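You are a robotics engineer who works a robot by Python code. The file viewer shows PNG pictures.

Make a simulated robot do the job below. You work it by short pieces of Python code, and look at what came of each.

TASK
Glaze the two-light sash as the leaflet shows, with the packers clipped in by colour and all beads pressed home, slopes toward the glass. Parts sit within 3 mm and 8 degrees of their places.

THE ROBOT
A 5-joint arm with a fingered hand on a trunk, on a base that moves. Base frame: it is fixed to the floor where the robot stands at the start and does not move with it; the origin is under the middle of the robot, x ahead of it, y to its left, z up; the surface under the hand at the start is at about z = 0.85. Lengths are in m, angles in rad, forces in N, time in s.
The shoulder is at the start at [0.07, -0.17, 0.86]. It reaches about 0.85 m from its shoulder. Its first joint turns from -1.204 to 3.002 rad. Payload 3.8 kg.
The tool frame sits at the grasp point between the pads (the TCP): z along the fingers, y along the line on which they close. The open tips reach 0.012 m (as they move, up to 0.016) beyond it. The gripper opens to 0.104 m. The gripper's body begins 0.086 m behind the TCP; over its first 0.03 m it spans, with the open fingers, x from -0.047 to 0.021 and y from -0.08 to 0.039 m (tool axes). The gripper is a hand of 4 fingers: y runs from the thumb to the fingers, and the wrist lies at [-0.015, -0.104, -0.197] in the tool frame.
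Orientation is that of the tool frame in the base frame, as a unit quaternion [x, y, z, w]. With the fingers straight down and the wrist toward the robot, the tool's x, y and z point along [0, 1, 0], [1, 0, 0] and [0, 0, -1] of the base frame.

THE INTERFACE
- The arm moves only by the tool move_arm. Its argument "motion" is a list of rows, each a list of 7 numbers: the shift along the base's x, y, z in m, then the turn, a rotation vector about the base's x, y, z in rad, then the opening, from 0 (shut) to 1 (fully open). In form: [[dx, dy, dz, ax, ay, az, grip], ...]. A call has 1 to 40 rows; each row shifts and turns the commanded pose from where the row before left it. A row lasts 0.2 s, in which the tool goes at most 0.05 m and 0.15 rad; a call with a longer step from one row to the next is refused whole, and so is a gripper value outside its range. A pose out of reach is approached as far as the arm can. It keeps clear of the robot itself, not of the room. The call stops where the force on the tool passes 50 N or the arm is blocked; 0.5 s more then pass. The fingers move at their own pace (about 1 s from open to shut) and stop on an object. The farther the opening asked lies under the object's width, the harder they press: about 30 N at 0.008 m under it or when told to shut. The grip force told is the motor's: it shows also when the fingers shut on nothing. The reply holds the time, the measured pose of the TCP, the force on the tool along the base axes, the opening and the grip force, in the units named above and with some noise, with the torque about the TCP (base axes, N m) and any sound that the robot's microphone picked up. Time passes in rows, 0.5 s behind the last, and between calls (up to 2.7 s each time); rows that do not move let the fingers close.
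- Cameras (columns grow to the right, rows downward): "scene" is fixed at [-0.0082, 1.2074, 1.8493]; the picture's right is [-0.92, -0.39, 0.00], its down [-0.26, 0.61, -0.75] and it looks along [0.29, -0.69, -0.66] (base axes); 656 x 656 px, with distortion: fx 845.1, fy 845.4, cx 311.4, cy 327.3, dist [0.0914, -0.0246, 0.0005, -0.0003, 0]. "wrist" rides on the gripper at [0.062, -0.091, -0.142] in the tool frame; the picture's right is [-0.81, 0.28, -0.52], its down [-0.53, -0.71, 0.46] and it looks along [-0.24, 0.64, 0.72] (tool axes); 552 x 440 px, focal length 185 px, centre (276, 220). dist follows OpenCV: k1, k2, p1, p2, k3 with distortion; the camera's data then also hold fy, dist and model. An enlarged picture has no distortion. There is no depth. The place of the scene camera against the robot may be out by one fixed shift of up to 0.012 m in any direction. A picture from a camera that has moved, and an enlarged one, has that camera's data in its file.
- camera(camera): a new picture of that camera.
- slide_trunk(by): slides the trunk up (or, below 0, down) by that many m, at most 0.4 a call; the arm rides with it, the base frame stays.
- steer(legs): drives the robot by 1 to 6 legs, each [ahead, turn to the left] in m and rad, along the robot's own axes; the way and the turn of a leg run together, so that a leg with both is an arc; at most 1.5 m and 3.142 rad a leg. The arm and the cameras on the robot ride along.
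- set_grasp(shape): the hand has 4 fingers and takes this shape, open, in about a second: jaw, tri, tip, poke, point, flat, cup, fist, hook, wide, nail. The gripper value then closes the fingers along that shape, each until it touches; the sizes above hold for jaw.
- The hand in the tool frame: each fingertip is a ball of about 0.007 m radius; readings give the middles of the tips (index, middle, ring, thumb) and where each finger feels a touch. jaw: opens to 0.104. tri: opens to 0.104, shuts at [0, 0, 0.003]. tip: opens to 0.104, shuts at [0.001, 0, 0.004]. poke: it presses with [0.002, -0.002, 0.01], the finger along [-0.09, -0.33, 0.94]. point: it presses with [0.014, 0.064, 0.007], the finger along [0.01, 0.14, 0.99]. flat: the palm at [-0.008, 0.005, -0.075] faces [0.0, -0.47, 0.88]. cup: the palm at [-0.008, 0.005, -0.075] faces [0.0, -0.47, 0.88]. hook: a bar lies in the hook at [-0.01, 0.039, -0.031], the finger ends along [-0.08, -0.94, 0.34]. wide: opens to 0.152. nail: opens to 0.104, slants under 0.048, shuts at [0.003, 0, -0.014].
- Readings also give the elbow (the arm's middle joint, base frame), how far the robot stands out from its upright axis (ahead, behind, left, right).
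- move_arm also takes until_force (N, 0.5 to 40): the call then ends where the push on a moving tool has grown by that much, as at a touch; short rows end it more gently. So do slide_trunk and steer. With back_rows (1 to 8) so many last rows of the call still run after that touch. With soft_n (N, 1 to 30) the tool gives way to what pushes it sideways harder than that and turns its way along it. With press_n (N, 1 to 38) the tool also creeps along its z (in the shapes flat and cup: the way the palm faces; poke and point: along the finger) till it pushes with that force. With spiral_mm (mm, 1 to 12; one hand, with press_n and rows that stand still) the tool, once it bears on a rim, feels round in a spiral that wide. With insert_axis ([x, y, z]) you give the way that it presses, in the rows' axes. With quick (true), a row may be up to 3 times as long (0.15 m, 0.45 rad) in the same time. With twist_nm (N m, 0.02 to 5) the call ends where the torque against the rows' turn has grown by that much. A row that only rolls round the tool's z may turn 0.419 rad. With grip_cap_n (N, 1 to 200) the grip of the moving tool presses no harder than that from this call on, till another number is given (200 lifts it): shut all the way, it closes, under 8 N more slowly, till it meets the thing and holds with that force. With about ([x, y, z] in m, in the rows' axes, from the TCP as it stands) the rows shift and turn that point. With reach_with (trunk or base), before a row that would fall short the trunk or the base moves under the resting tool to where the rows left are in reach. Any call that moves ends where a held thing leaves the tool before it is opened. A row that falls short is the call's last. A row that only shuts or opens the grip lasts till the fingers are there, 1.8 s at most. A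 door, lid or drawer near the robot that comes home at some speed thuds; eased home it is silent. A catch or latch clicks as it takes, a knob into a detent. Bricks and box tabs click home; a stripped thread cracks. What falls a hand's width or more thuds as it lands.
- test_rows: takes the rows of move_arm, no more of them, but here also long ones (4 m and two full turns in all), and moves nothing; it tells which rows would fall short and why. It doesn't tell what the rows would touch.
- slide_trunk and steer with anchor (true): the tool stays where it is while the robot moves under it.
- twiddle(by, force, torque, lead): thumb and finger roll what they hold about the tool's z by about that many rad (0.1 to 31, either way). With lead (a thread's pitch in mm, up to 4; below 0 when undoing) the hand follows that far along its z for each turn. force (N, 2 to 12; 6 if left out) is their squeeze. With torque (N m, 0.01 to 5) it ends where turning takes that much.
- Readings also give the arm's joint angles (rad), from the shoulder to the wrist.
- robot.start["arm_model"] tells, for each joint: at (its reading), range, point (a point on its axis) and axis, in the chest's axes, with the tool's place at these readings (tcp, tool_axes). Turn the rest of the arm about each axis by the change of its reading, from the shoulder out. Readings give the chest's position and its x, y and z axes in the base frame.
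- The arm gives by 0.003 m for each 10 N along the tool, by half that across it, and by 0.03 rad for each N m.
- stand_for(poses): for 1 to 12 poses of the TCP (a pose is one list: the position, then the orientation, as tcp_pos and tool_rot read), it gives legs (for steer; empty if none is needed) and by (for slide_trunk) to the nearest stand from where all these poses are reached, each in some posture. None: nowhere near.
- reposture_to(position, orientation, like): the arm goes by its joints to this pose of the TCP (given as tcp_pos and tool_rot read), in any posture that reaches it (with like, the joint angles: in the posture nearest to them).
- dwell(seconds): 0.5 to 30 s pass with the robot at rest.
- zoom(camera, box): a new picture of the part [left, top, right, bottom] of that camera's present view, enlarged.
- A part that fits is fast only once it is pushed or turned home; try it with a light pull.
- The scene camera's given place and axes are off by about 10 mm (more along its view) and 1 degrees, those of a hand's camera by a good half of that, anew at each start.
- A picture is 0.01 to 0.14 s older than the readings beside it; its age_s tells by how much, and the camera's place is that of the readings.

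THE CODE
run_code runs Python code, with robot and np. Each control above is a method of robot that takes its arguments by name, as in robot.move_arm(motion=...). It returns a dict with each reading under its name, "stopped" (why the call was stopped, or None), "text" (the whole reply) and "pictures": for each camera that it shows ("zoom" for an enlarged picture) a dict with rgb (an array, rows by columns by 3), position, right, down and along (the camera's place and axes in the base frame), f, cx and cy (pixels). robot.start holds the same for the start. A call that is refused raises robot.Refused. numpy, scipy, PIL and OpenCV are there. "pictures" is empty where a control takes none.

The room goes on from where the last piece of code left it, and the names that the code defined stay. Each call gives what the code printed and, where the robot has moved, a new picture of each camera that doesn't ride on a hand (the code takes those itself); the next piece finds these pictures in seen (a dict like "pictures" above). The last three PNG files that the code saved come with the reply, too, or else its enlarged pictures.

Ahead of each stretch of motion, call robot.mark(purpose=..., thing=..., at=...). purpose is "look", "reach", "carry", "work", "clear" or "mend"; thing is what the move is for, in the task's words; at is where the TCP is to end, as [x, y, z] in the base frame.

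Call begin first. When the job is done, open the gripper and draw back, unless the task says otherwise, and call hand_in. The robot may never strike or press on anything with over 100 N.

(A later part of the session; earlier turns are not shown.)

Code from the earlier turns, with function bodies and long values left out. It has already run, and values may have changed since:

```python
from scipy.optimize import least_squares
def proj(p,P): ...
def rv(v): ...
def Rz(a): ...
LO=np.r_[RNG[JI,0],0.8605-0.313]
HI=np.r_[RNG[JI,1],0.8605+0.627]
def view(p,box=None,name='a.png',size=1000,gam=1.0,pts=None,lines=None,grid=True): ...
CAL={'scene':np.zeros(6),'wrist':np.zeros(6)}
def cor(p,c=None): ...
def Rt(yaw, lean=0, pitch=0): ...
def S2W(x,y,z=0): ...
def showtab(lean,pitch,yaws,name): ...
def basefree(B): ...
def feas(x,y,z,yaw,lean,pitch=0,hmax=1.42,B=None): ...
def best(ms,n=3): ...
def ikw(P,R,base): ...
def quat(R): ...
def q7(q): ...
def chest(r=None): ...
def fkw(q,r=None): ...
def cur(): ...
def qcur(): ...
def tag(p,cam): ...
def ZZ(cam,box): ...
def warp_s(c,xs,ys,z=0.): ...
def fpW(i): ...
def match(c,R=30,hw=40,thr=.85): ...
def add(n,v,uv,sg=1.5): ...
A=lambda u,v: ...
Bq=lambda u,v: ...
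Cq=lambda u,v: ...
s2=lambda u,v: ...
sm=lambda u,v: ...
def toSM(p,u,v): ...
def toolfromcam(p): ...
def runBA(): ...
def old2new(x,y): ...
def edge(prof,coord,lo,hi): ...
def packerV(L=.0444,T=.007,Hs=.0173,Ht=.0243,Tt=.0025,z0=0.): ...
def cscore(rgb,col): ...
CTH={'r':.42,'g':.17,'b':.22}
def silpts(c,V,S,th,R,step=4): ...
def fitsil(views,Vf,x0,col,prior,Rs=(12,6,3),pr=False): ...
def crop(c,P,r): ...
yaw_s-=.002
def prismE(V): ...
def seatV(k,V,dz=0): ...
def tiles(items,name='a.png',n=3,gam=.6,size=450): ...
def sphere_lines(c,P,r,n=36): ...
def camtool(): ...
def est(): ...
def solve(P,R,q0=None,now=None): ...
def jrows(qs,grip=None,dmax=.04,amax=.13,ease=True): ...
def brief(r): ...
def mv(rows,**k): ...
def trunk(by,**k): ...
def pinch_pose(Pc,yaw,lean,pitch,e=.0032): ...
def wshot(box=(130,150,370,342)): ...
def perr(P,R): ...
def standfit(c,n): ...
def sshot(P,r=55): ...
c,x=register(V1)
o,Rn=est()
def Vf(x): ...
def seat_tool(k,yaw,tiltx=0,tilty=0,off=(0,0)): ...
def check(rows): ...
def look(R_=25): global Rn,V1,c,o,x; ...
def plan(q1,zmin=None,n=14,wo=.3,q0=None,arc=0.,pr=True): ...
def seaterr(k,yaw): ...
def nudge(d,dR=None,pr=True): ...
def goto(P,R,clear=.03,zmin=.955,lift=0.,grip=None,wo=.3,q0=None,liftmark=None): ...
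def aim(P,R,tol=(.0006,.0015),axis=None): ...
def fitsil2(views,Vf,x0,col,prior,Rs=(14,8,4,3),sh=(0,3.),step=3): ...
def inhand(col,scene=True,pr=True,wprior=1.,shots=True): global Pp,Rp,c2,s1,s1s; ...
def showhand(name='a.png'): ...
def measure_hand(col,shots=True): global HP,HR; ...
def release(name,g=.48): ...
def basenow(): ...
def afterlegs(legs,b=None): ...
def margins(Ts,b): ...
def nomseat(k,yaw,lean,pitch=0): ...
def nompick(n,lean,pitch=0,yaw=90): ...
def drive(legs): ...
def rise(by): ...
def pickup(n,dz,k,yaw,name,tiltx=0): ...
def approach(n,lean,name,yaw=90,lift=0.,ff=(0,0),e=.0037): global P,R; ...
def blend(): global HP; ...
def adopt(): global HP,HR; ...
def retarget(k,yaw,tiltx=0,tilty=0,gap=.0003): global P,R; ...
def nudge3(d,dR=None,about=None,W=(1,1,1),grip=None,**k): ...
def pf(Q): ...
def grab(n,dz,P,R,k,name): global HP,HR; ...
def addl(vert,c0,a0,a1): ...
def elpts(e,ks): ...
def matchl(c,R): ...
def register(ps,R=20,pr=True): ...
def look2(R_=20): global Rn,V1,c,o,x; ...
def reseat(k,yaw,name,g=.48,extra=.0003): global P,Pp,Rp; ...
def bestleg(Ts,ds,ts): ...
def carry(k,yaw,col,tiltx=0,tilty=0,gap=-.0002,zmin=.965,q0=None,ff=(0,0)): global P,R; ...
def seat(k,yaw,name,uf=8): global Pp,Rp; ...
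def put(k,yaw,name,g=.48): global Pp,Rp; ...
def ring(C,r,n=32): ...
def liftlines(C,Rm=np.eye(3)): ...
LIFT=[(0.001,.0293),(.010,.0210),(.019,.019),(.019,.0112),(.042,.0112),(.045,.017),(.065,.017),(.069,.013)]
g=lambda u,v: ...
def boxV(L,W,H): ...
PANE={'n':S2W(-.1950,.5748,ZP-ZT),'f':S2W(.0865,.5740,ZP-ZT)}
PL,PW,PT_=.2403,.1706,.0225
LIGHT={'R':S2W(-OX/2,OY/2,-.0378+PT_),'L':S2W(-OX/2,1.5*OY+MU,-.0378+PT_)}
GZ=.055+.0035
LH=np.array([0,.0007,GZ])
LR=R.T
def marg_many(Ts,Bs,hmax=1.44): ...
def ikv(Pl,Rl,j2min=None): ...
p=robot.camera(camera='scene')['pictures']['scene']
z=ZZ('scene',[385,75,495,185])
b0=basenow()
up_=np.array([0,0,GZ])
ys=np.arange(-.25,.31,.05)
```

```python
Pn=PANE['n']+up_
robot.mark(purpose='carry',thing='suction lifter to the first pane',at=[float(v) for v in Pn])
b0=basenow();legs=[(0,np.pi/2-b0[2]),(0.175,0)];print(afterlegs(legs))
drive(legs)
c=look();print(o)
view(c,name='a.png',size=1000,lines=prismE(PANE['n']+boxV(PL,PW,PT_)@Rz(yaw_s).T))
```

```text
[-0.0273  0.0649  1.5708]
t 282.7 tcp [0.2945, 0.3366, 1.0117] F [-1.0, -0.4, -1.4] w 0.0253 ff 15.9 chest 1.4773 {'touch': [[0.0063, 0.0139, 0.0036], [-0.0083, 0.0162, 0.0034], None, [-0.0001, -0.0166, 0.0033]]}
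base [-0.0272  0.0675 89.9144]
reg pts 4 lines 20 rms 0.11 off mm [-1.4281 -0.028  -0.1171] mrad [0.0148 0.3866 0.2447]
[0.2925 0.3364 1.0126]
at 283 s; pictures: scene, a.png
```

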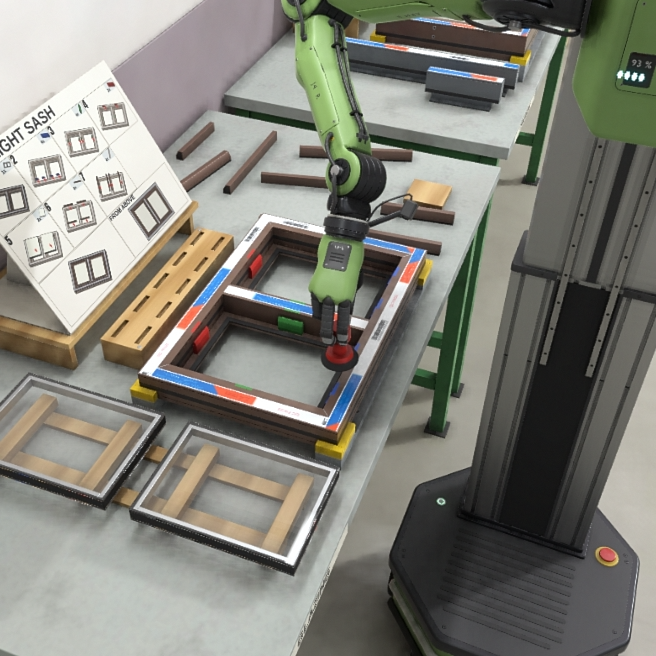

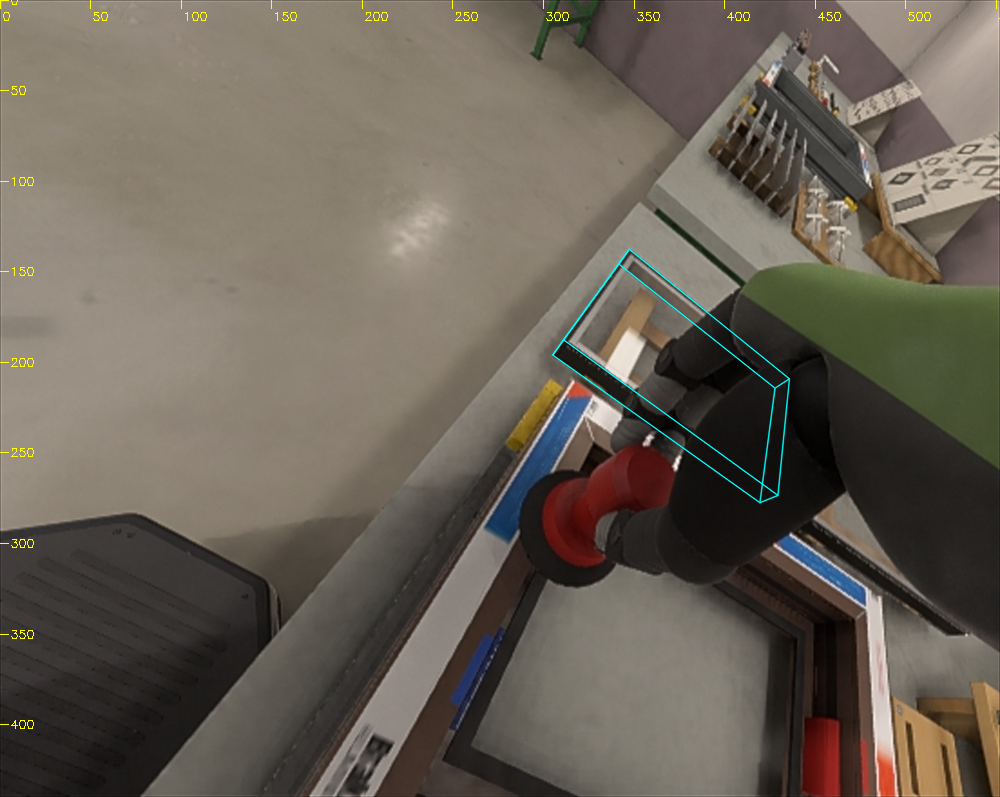

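```python
Rp=Rt(110)
q,dh=solve(Pn,Rp);print(q,dh)
goto(Pn,Rp,zmin=1.0,grip=0.0)
o,Rn=est();print(o)
trunk(Pn[2]+.025-o[2])
c=look();perr(Pn,Rp)
paneL=lambda C,Rm=None: prismE(C+boxV(PL,PW,PT_)@(Rz(yaw_s) if Rm is None else Rm).T)
view(c,name='a.png',size=1100,lines=paneL(PANE['n'])+liftlines(o+Rn@LH,Rn@LR))
s1=sshot(o-[0,0,.03]);view(s1,name='b.png',size=900,lines=liftlines(o+Rn@LH,Rn@LR))
```

```text
[-0.8038  2.1795  1.7537  0.0722  1.9087] -0.22208404810336926
plan: turn-off 2.9 deg, max tilt 2.6, zmin 1.021, step max 0.08 mean 0.07, side 0.006
t 285.1 tcp [0.3518, 0.578, 1.1805] F [0.3, -0.7, -0.6] w 0.0217 ff 29.9 chest 1.4788 {'touch': [[0.0048, 0.0135, 0.0041], [-0.0088, 0.0156, 0.0036], None, [-0.0006, -0.0154, 0.0028]]}
[0.3509 0.5772 1.1806]
t 287.7 tcp [0.353, 0.5765, 0.9819] F [1.1, 0.7, -0.8] w 0.021 ff 30.3 chest 1.2792 {'touch': [[0.0052, 0.0141, 0.0044], [-0.0093, 0.0156, 0.0041], None, [-0.0007, -0.0155, 0.0028]]}
reg pts 0 lines 1 rms 0.15 off mm [ 0.0031 -0.4516  0.0985] mrad [-0.1382  0.004   0.0246]
err mm [ 1.3129 -0.0613 24.8719] deg [ 0.1099  0.0884 -0.0117]
at 288 s; pictures: scene, a.png, b.png
```

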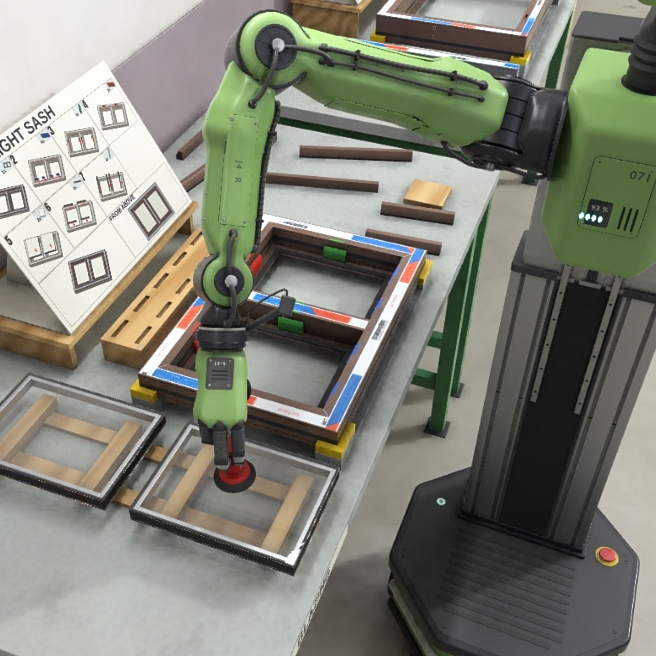

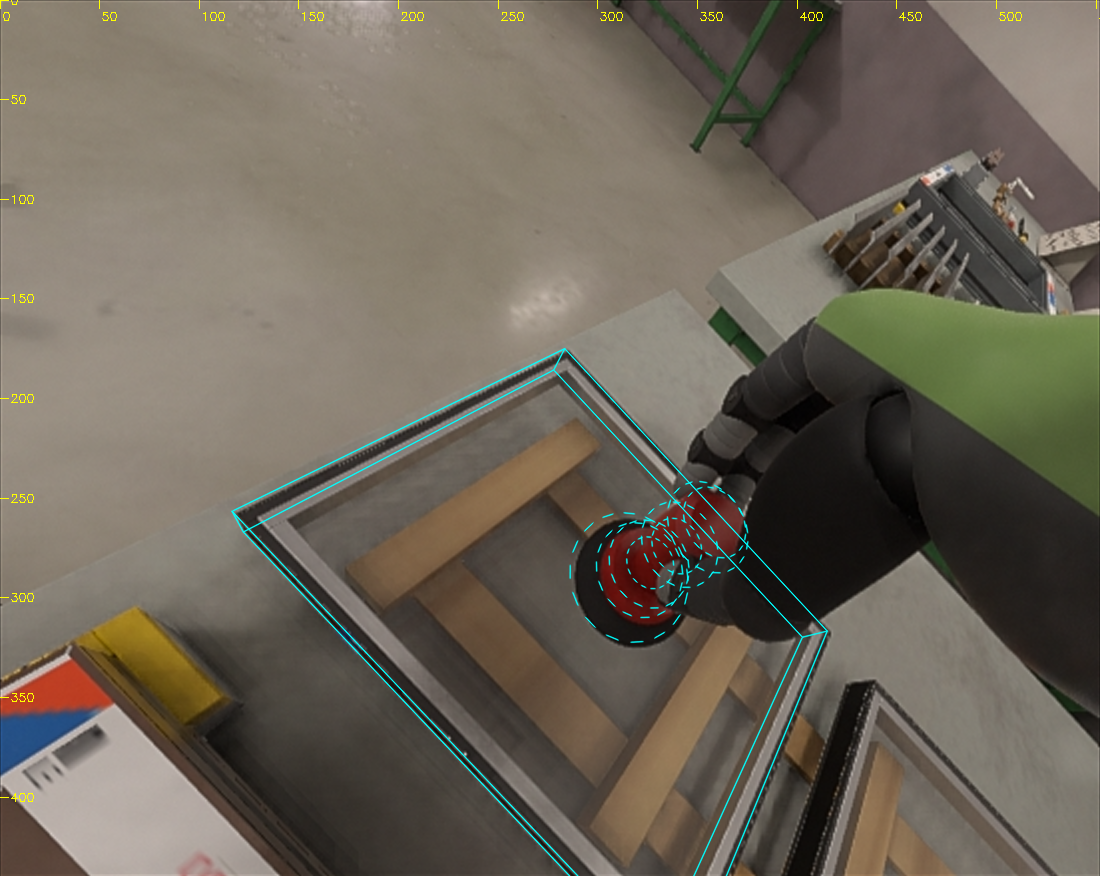

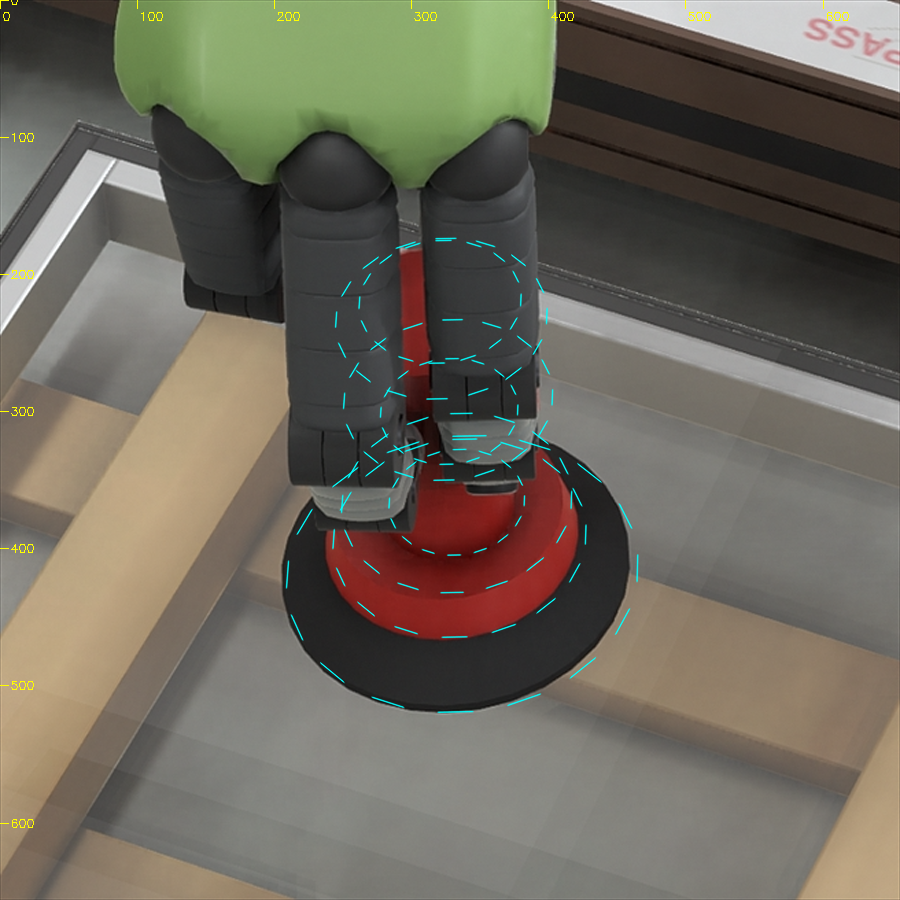

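```python
print(CTH,LIFT)
W1=cor(ZZ('wrist',[270,225,390,335]),CAL['wrist']+x);view(W1,name='a.png',size=900,lines=liftlines(o+Rn@LH,Rn@LR),gam=.8)
W2=cor(ZZ('wrist',[100,160,440,440]),CAL['wrist']+x);view(W2,name='b.png',size=1200,gam=.8)
print(W2['rgb'].shape,W1['rgb'].shape)
```

```text
{'r': 0.42, 'g': 0.17, 'b': 0.22} [(0.001, 0.0293), (0.01, 0.021), (0.019, 0.019), (0.019, 0.0112), (0.042, 0.0112), (0.045, 0.017), (0.065, 0.017), (0.069, 0.013)]
(440, 552, 3) (440, 552, 3)
at 288 s; pictures: a.png, b.png
```

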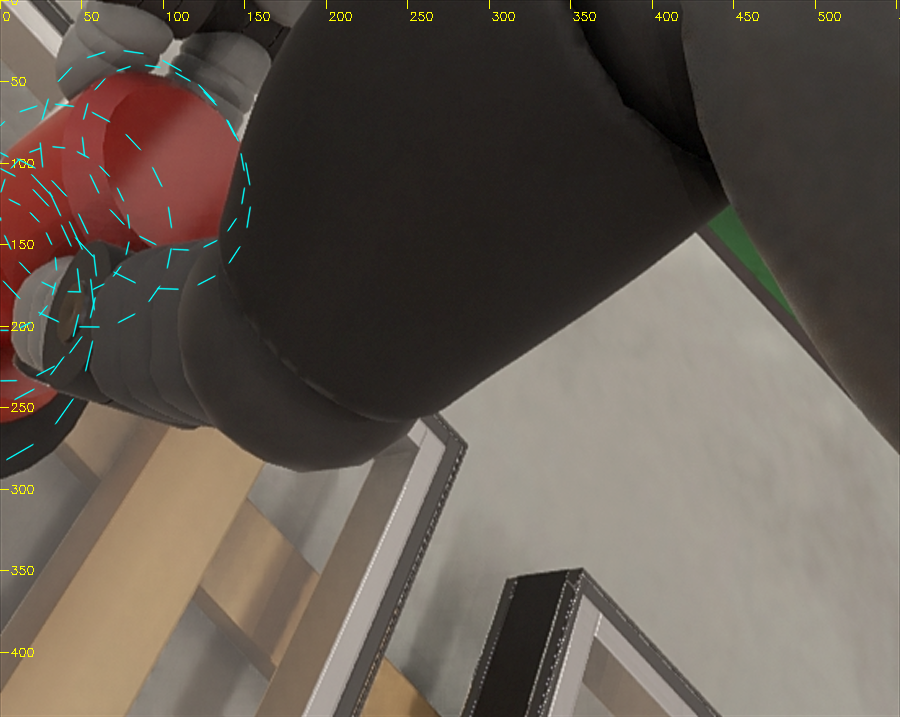

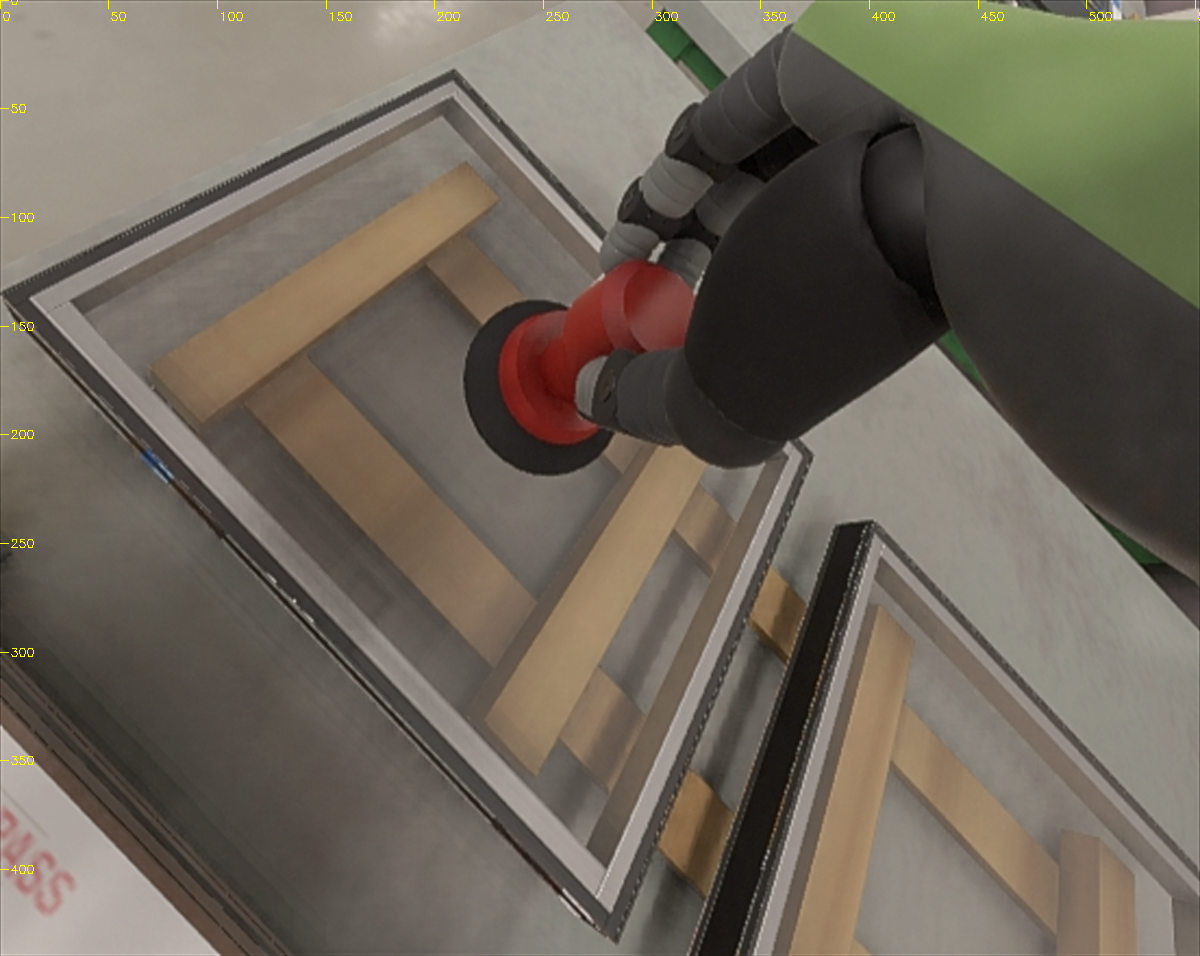

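```python
from scipy.ndimage import map_coordinates, gaussian_filter
def gray(c):
    if '_g' not in c: c['_g']=gaussian_filter(np.sqrt(c['rgb'].astype(np.float32).mean(2)),.6)
    return c['_g']
def edgefind(c,P,T,N3,R,minG=.25,img=None):
    """points P with tangents T and a 3D hint N3 toward the brighter side; nearest strong edge along the normal"""
    G=gray(c) if img is None else img;H,W=G.shape;ok=((P-c['position'])@c['along'])>.02
    uv=proj(c,P);t=proj(c,P+T*1e-4)-uv;t/=np.linalg.norm(t,axis=1,keepdims=True);n=np.c_[t[:,1],-t[:,0]]
    n*=np.sign(((proj(c,P+N3*1e-4)-uv)*n).sum(1))[:,None]
    ks=np.arange(-R,R+.01,.25);pts=uv[:,None]+ks[None,:,None]*n[:,None]-.5
    v=np.mean([map_coordinates(G,[pts[...,1]+s*t[:,1:2],pts[...,0]+s*t[:,0:1]],order=1,cval=np.nan) for s in (-1,0,1)],0)
    g=np.gradient(v,.25,axis=1);ok&=np.isfinite(g).all(1);g=np.nan_to_num(g);i=np.argmax(g*(1-.3*(ks/R)**2),1);gm=g[np.arange(len(g)),i];ok&=(gm>minG)&(i>1)&(i<len(ks)-2)
    w=np.clip(g-gm[:,None]*.5,0,None)*(np.abs(np.arange(len(ks))[None]-i[:,None])<=6);k=(w*ks).sum(1)/(w.sum(1)+1e-9)
    return ok,uv+k[:,None]*n,n
def rectpts(a,b,z,n=(40,28),sides=(0,1,2,3),inward=True):
    P=[];T=[];N=[];S=[]
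    for s in sides:
        sg=1 if s%2 else -1
        if s<2: u=np.linspace(-a+.008,a-.008,n[0]);P+=[[v,sg*b,z] for v in u];T+=[[1,0,0]]*len(u);N+=[[0,-sg,0]]*len(u)
        else: u=np.linspace(-b+.008,b-.008,n[1]);P+=[[sg*a,v,z] for v in u];T+=[[0,1,0]]*len(u);N+=[[-sg,0,0]]*len(u)
        S+=[s]*len(u)
    return np.array(P,float),np.array(T,float),np.array(N,float)*(1 if inward else -1),np.array(S)
def fitedges(views,model,x0,prior,Rs=(6,3,2),scale=None,pr=True,minG=.25):
    x=np.array(x0,float);x0=x.copy();prior=np.array(prior,float)
    for R in Rs:
        O=[]
        for k,cv in enumerate(views):
            P,T,N=model(x,cv)[:3];O.append(edgefind(cv,P,T,N,R*(1 if scale is None else scale[k]),minG))
        def res(x):
            r=[(x-x0)/prior]
            for k,(cv,(ok,uv,n)) in enumerate(zip(views,O)):
                z=((proj(cv,model(x,cv)[0][ok])-uv[ok])*n[ok]).sum(1)/(max(R/5,.35)*(1 if scale is None else scale[k]));r.append(np.sign(z)*np.sqrt(np.log1p(z*z))*.6)
            return np.concatenate(r)
        s=least_squares(res,x,x_scale=prior);x=s.x
    if pr:
        inl=[int((np.abs(((proj(cv,model(x,cv)[0])-uv)*n).sum(1))[ok]<.7*(1 if scale is None else scale[k])).sum()) for k,(cv,(ok,uv,n)) in enumerate(zip(views,O))]
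        print('inliers',inl,'of',[int(o_[0].sum()) for o_ in O],'sd',np.round(np.sqrt(np.diag(np.linalg.inv(s.jac.T@s.jac)))*1e3,2))
    return x,O
# calibrate the spacer rectangle on the resting pane
C0=PANE['n'].copy()
def mdl(x,cv):
    Rm=Rz(yaw_s+x[2]);C=C0+[x[0],x[1],0]
    P,T,N,S=rectpts(PL/2-x[3],PW/2-x[3],-x[4])
    P2,T2,N2,S2=rectpts(PL/2,PW/2,0,sides=(1,2,3),inward=False)
    return C+np.vstack([P,P2])@Rm.T,np.vstack([T,T2])@Rm.T,np.vstack([N,N2])@Rm.T
xx,O=fitedges([W2],mdl,[0,0,0,.004,.004],[.003,.003,.01,.003,.002]);print(xx*1e3)
view(W2,name='a.png',size=1200,gam=.8,pts=[tuple(u) for u in O[0][1][O[0][0]]])
```

```text
inliers [149] of [189] sd [0.08 0.2  0.7  0.17 0.36]
[ 2.2567  1.4221 -0.3905  2.6848  3.0164]
at 288 s; pictures: a.png
```

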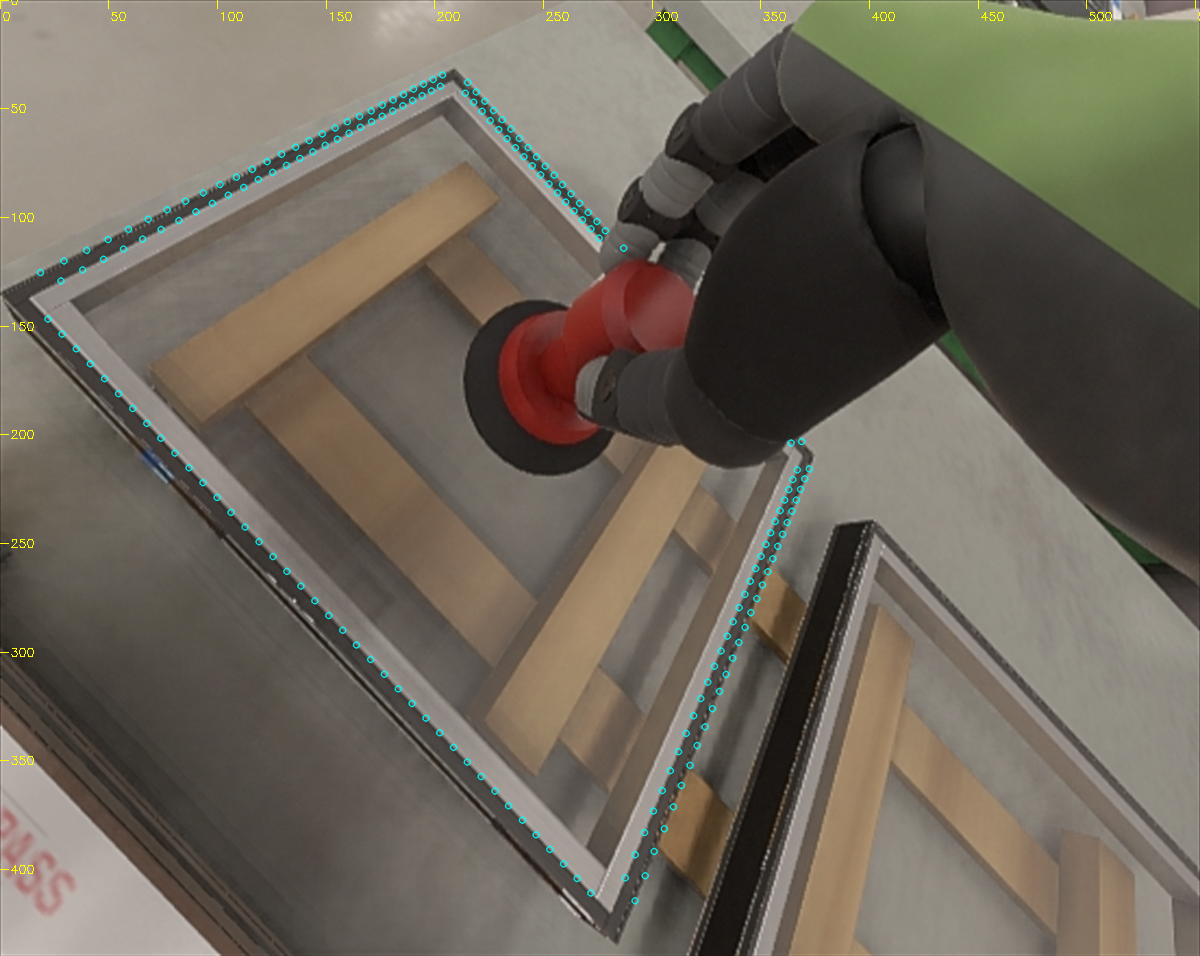

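```python
S2_=cor(ZZ('scene',[125,395,345,615]))
def mdlS(x,cv):
    d=np.array([x[0],x[1],x[5]]) if cv is W2 else np.array([x[6],x[7],0])
    Rm=Rz(yaw_s+x[2]);C=C0+d
    P,T,N,S=rectpts(PL/2-x[3],PW/2-x[3],-x[4])
    P2,T2,N2,S2=rectpts(PL/2,PW/2,0,sides=(1,2,3) if cv is W2 else (0,2,3),inward=False)
    return C+np.vstack([P,P2])@Rm.T,np.vstack([T,T2])@Rm.T,np.vstack([N,N2])@Rm.T
x2,O=fitedges([W2,S2_],mdlS,[.002,.001,0,.003,.003,0,0,0],[.003,.003,.01,.003,.002,.002,.003,.003],Rs=(3,2,1.5));print(x2*1e3)
view(S2_,name='a.png',size=1000,pts=[tuple(u) for u in O[1][1][O[1][0]]])
W1=cor(ZZ('wrist',[215,222,325,310]),CAL['wrist']+x)
def redimg(c): return gaussian_filter(np.clip(cscore(c['rgb'],'r'),0,1)*10,.7)
def liftmodel(y,cv):
    Rm=Rn@rv([y[3],y[4],0])@LR;G_=o+Rn@(np.array([0,.0007,0])+y[:3]);C=G_-Rm[:,2]*GZ
    a=np.linspace(0,2*np.pi,60,endpoint=False);U=np.c_[np.cos(a),np.sin(a),0*a];T=np.c_[-np.sin(a),np.cos(a),0*a]
    return C+(U*.0293+[0,0,.001])@Rm.T,T@Rm.T,U@Rm.T,C,Rm
y,O=fitedges([W1,s1],liftmodel,np.zeros(5),[.001,.002,.001,.05,.05],Rs=(20,8,4));print(y*1e3)
C_,Rm_=liftmodel(y,W1)[3:];print('cup - pane (wrist frame)',(C_-C0-[x2[0],x2[1],x2[5]])*1e3,'axis',Rm_[:,2])
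view(W1,name='b.png',size=900,lines=liftlines(C_,Rm_),gam=.8);view(s1,name='c.png',size=900,lines=liftlines(C_,Rm_),gam=.8)
```

```text
inliers [188, 184] of [189, 206] sd [0.05 0.06 0.38 0.03 0.09 0.1  0.04 0.06]
[ 2.1002  0.219  -0.2461  3.6966  2.2452  1.334   0.644  -0.1421]
inliers [10, 31] of [35, 43] sd [0.44 0.33 0.14 6.44 7.96]
[ -0.6838   2.0476   0.5     67.159  -18.9844]
cup - pane (wrist frame) [ 1.21   -0.6613 23.1763] axis [-0.0392  0.0547  0.9977]
at 288 s; pictures: a.png, b.png, c.png
```

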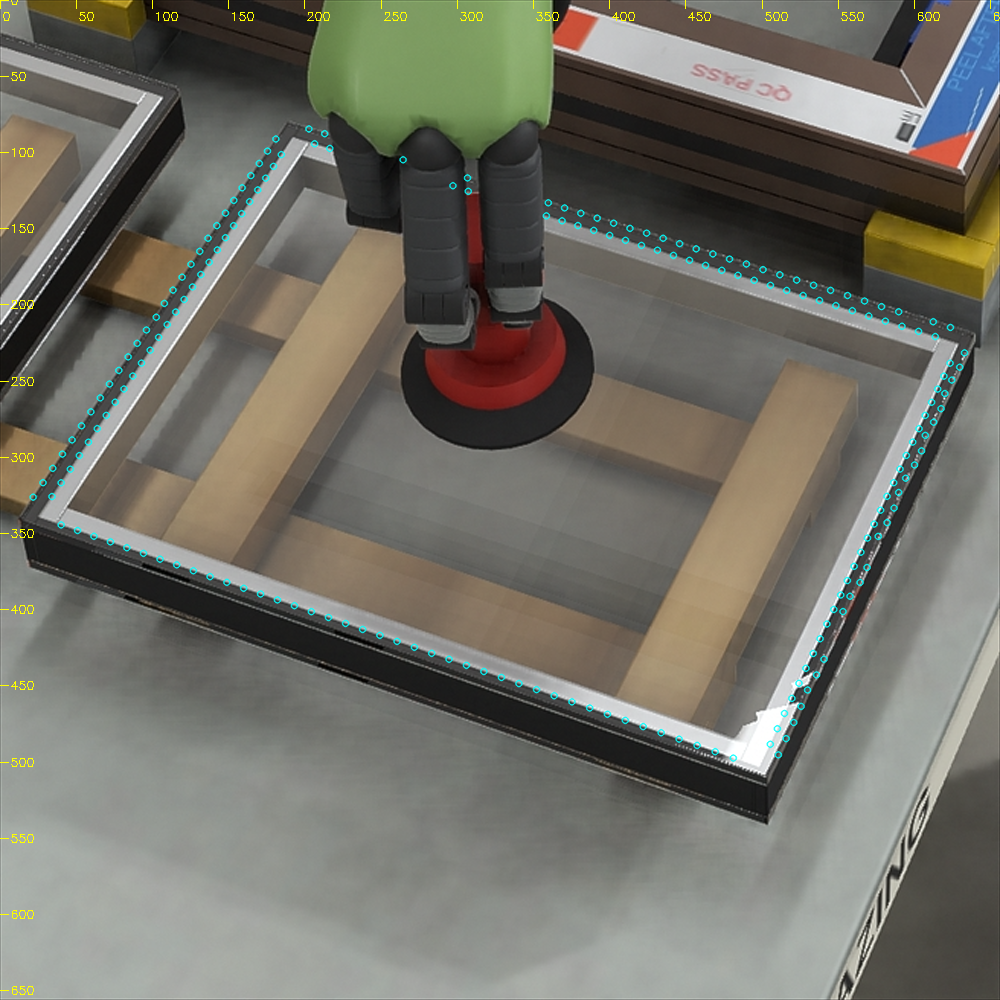

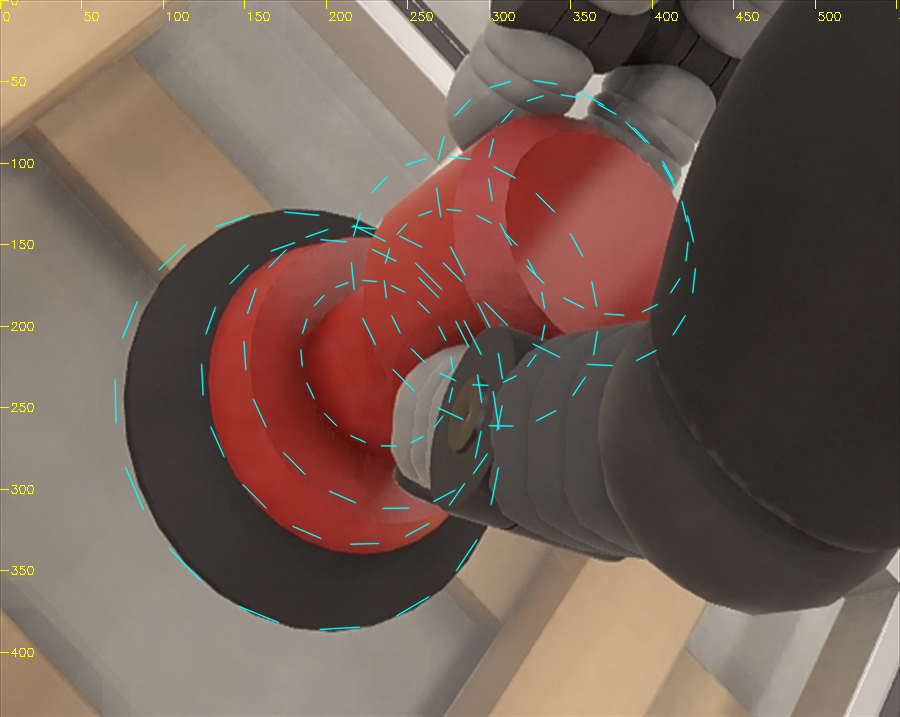

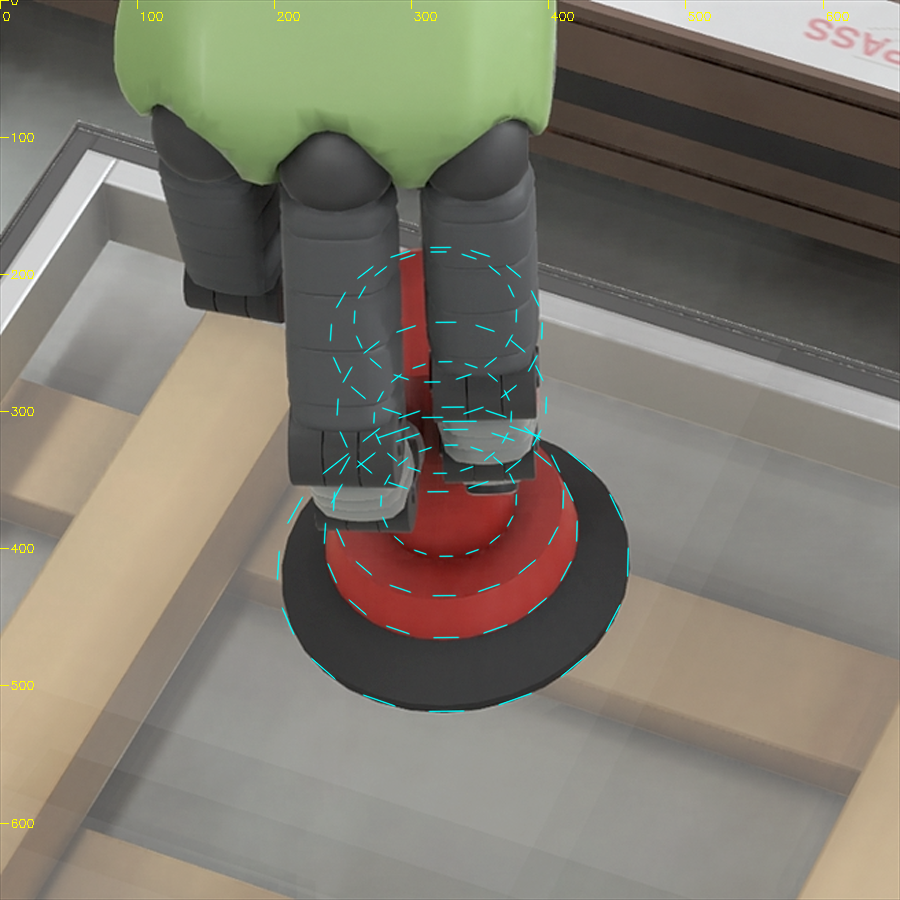

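```python
SPI,SPD=x2[3],x2[4]
dW=np.array([x2[0]-x2[6],x2[1]-x2[7],x2[5]]);PANE['n']=C0+[x2[6],x2[7],0]
def shifted(c,d): e=dict(c);e['position']=c['position']+d;return e
W1s=shifted(W1,-dW);o_s=o-dW
aa=np.linspace(0,2*np.pi,72,endpoint=False);UU=np.c_[np.cos(aa),np.sin(aa),0*aa];TT=np.c_[-np.sin(aa),np.cos(aa),0*aa]
def liftfit(views,o_,R_,y0=np.zeros(5),Rs=(14,6,3)):
    def pose(y):
        Rm=R_@rv([y[3],y[4],0])@LR;G_=o_+R_@(np.array([0,.0007,0])+y[:3]);return G_-Rm[:,2]*GZ,Rm
    V2=[]
    for cv in views:
        e=dict(cv);e['_g']=redimg(cv);e['red']=True;f=dict(cv);f['red']=False;f.pop('_g',None);V2+=[f,e]
    def model(y,cv):
        C,Rm=pose(y);v=Rm.T@(cv['position']-C);v[2]=0;v/=np.linalg.norm(v)
        if not cv['red']: return C+(UU*.0293+[0,0,.001])@Rm.T,TT@Rm.T,UU@Rm.T
        v0=pose(y0)[1].T@(cv['position']-pose(y0)[0]);v0[2]=0;v0/=np.linalg.norm(v0);f_=UU@v0>-.1;g_=UU@v0<-.1
        P=[UU[f_]*.021+[0,0,.01],UU[g_]*.017+[0,0,.065]];T=[TT[f_],TT[g_]];N=[-UU[f_],-UU[g_]]
        for sg in (1,-1):
            w=sg*np.cross(v,[0,0,1.]);zz=np.linspace(.047,.063,8);P.append(w*.017+np.c_[0*zz,0*zz,zz]);T.append(np.tile([0,0,1.],(8,1)));N.append(np.tile(-w,(8,1)))
        return C+np.vstack(P)@Rm.T,np.vstack(T)@Rm.T,np.vstack(N)@Rm.T
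    y,O=fitedges(V2,model,y0,[.002,.002,.002,.05,.05],Rs=Rs);return (y,*pose(y))
y,C_,Rm_=liftfit([W1s,s1],o_s,Rn);print(y*1e3,'cup - pane',(C_-PANE['n'])*1e3,'axis',Rm_[:,2])
view(W1s,name='b.png',size=900,lines=liftlines(C_,Rm_),gam=.8);view(s1,name='c.png',size=900,lines=liftlines(C_,Rm_),gam=.8)
```

```text
inliers [14, 46, 22, 11] of [53, 65, 52, 38] sd [0.1  0.09 0.07 2.11 2.2 ]
[-3.042  -1.5229  0.4992  1.1462  2.785 ] cup - pane [ 2.1315 -0.0193 23.0349] axis [0.0038 0.0001 1.    ]
at 288 s; pictures: b.png, c.png
```

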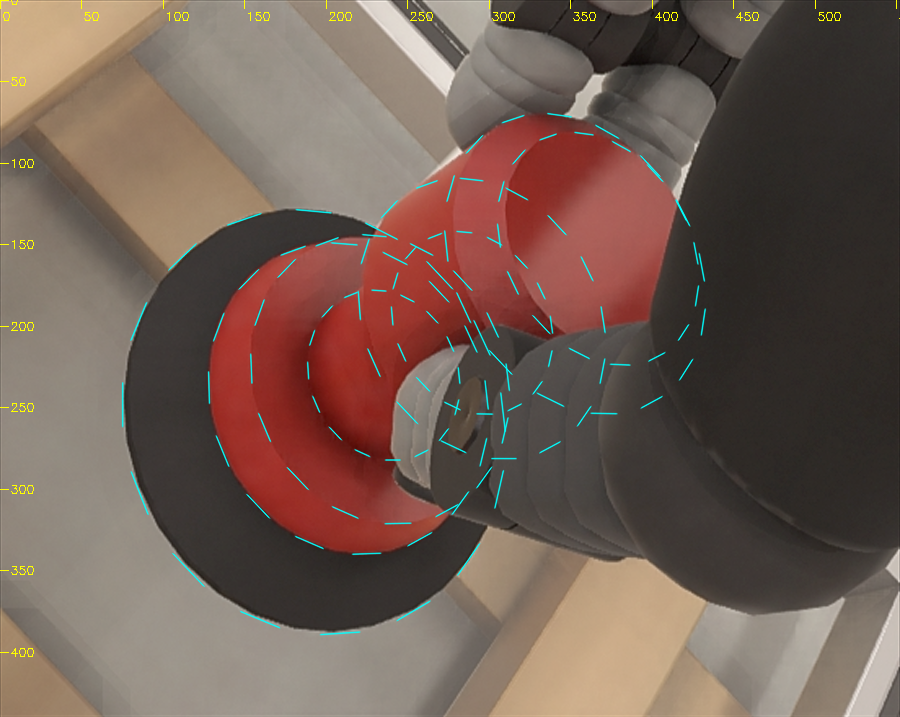

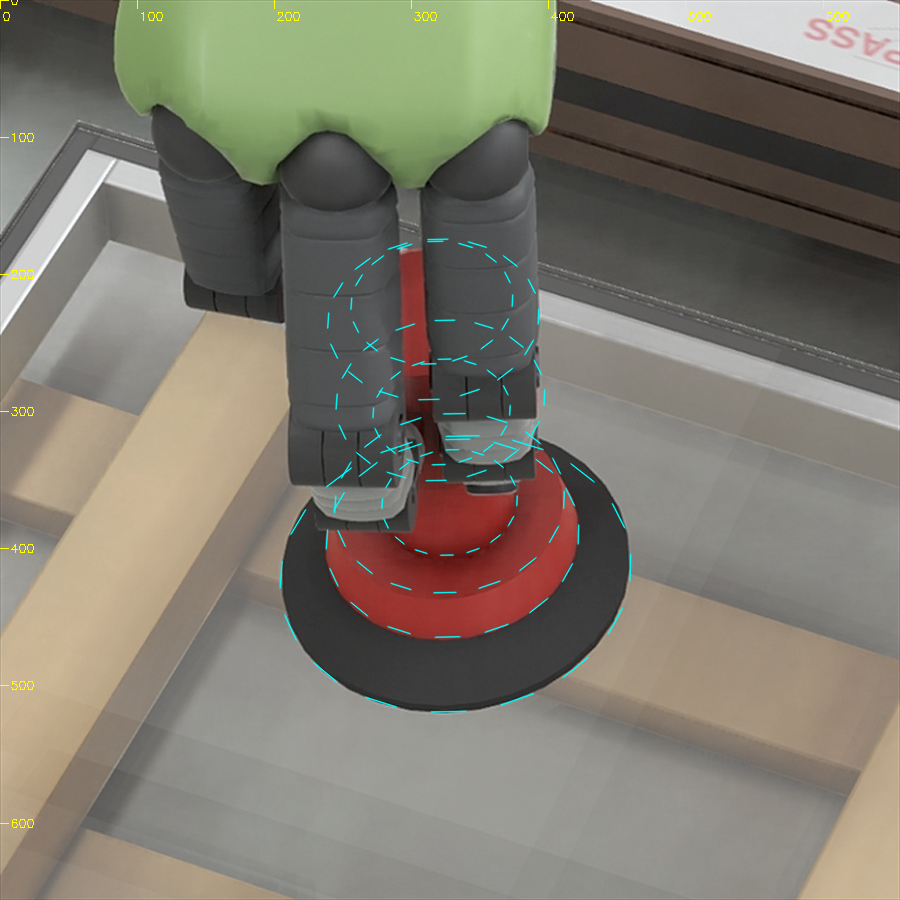

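```python
LHm=np.array([0,.0007,GZ])+y[:3]
robot.mark(purpose='work',thing='press the suction lifter onto the first pane',at=[float(v) for v in PANE['n']+up_])
nudge([-.0021,0])
W1=cor(ZZ('wrist',[215,222,325,310]));s1=sshot(o-[0,0,.03]);o,Rn=est()
y_,C_,Rm_=liftfit([s1],o-dW,Rn,y0=y.copy());print(y_*1e3,'cup - pane',(C_-PANE['n'])*1e3,'axis',Rm_[:,2])
r=trunk(-.034,until_force=15);print(r['text'])
s1=sshot(PANE['n']+[0,0,.03]);view(s1,name='c.png',size=900,lines=liftlines(PANE['n']),gam=.8)
W1=cor(ZZ('wrist',[215,222,325,310]));view(W1,name='b.png',size=900,gam=.8)
```

```text
t 288.2 tcp [0.3506, 0.575, 0.9832] F [-0.2, -0.3, -0.9] w 0.021 ff 30.3 chest 1.2797 {'touch': [[0.0056, 0.0139, 0.0042], [-0.009, 0.0163, 0.004], None, [-0.002, -0.0164, 0.0029]]}
inliers [52, 2] of [56, 41] sd [0.31 0.76 1.   3.82 4.93]
[-4.6247 -0.9194  3.1151 59.1077 12.1777] cup - pane [ 1.8973 -3.3732 20.3829] axis [-0.0068  0.0571  0.9983]
t 290.7 tcp [0.349, 0.5778, 0.96] F [0.7, -4.4, 4.2] w 0.0215 ff 29.6 chest 1.2515 {'stopped': 'the force on the tool changed by as much as was asked; the commanded pose is now the measured one', 'touch': [[0.0052, 0.0119, 0.0028], [-0.0087, 0.0146, 0.0033], None, [-0.0025, -0.0179, 0.0029]]}
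time_s: 290.7
tcp_pos: [0.349, 0.5778, 0.96]
tool_rot: [-0.175, 0.985, 0.0, -0.001]
contact_force: [0.7, -4.4, 4.2]
torque: [-0.1, -0.08, 0.05]
gripper_width: 0.0215
finger_force: 29.6
shape: tri
fingertips: [[0.0067, 0.0159, 0.0026], [-0.0095, 0.0188, 0.0027], [-0.0248, -0.0049, -0.0662], [-0.0009, -0.0219, 0.0033]]
touch: [[0.0052, 0.0119, 0.0028], [-0.0087, 0.0146, 0.0033], -, [-0.0025, -0.0179, 0.0029]]
joint angles: [-0.801, 2.192, 0.0, 1.759, 0.0, 0.073, 1.923]
elbow: [0.4158, 0.298, 1.3664]
trunk travel left (down, up): [-0.706, 0.234]
robot x, y, heading: [-0.028, 0.0651, 1.566]
stands out: [0.573, 0.272, 0.309, 0.517]
chest position: [-0.0278, 0.0641, 1.2515]
chest axes: [[0.0021, 1.0, 0.001], [-1.0, 0.0021, 0.0002], [0.0002, -0.001, 1.0]]
stopped: the force on the tool changed by as much as was asked; the commanded pose is now the measured one
at 291 s; pictures: scene, c.png, b.png
```

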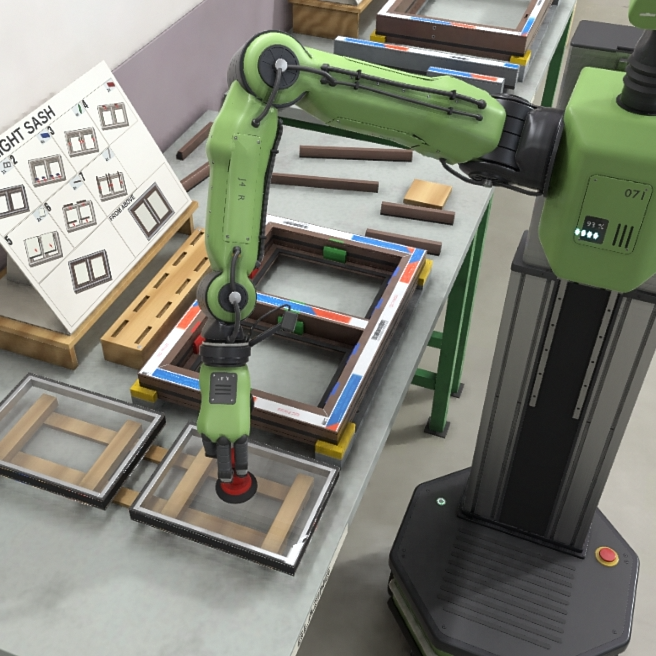

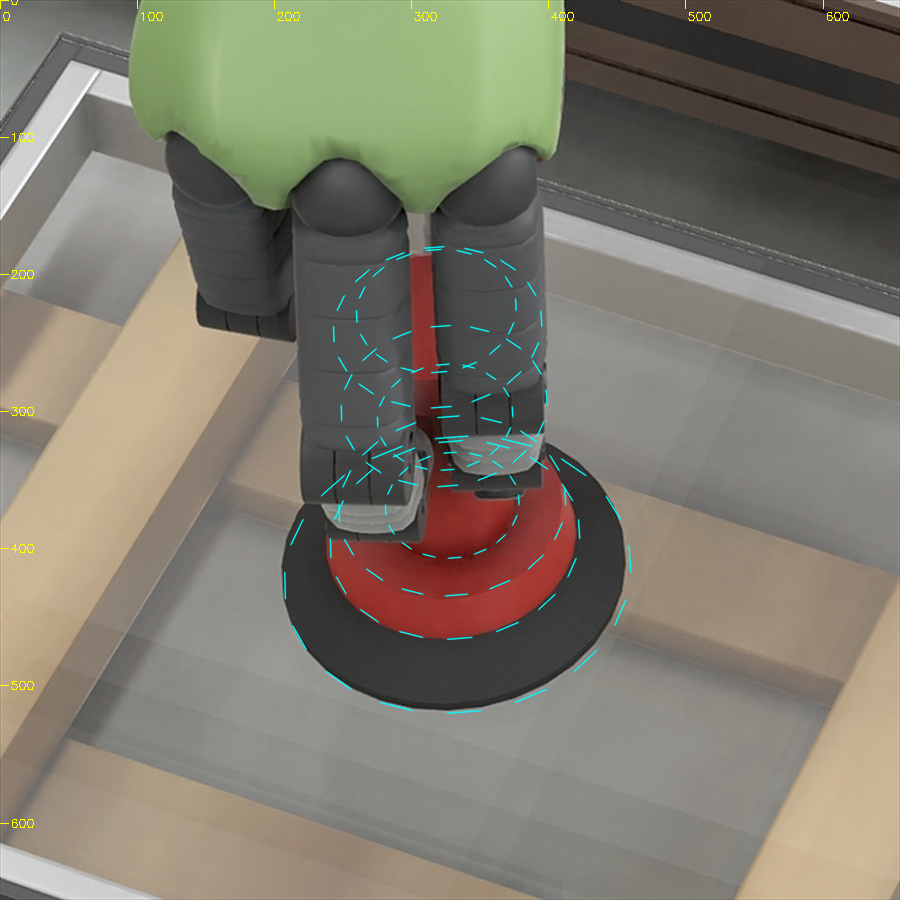

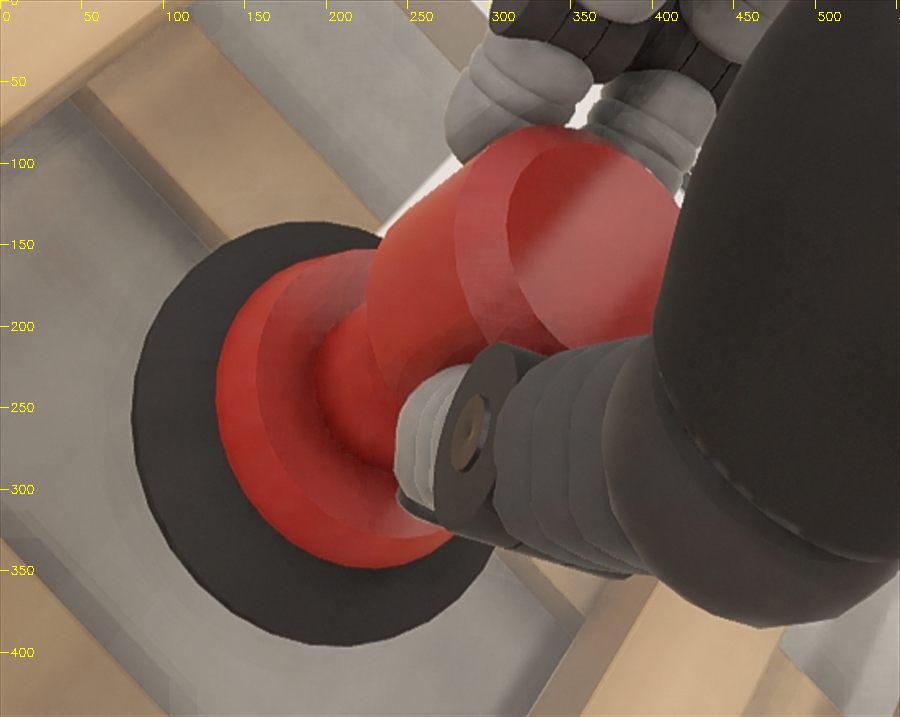

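```python
robot.mark(purpose='carry',thing='first pane',at=[float(v) for v in LIGHT['L']+up_])
r=trunk(.015,until_force=25);print(r['text'])
S2_=cor(ZZ('scene',[125,395,345,615]));view(S2_,name='a.png',size=1000,lines=paneL(PANE['n']))
```

```text
t 292.2 tcp [0.3504, 0.5762, 0.9717] F [0.2, 0.1, -10.8] w 0.0215 ff 30.1 chest 1.2676 {'touch': [[0.0052, 0.013, 0.003], [-0.0088, 0.015, 0.0031], None, [-0.0006, -0.0166, 0.0031]]}
time_s: 292.2
tcp_pos: [0.3504, 0.5762, 0.9717]
tool_rot: [-0.175, 0.985, 0.001, -0.002]
contact_force: [0.2, 0.1, -10.8]
torque: [0.01, 0.02, -0.01]
gripper_width: 0.0215
finger_force: 30.1
shape: tri
fingertips: [[0.0067, 0.0159, 0.0026], [-0.0093, 0.0189, 0.0044], [-0.0248, -0.0049, -0.0662], [-0.0009, -0.0219, 0.0033]]
touch: [[0.0052, 0.013, 0.003], [-0.0088, 0.015, 0.0031], -, [-0.0006, -0.0166, 0.0031]]
joint angles: [-0.801, 2.18, 0.0, 1.763, 0.0, 0.068, 1.911]
elbow: [0.4204, 0.2926, 1.3821]
trunk travel left (down, up): [-0.721, 0.219]
robot x, y, heading: [-0.028, 0.0651, 1.566]
stands out: [0.572, 0.272, 0.309, 0.521]
chest position: [-0.0268, 0.0658, 1.2676]
chest axes: [[0.0017, 1.0, -0.001], [-1.0, 0.0017, 0.0011], [0.0011, 0.001, 1.0]]
at 292 s; pictures: scene, a.png
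```

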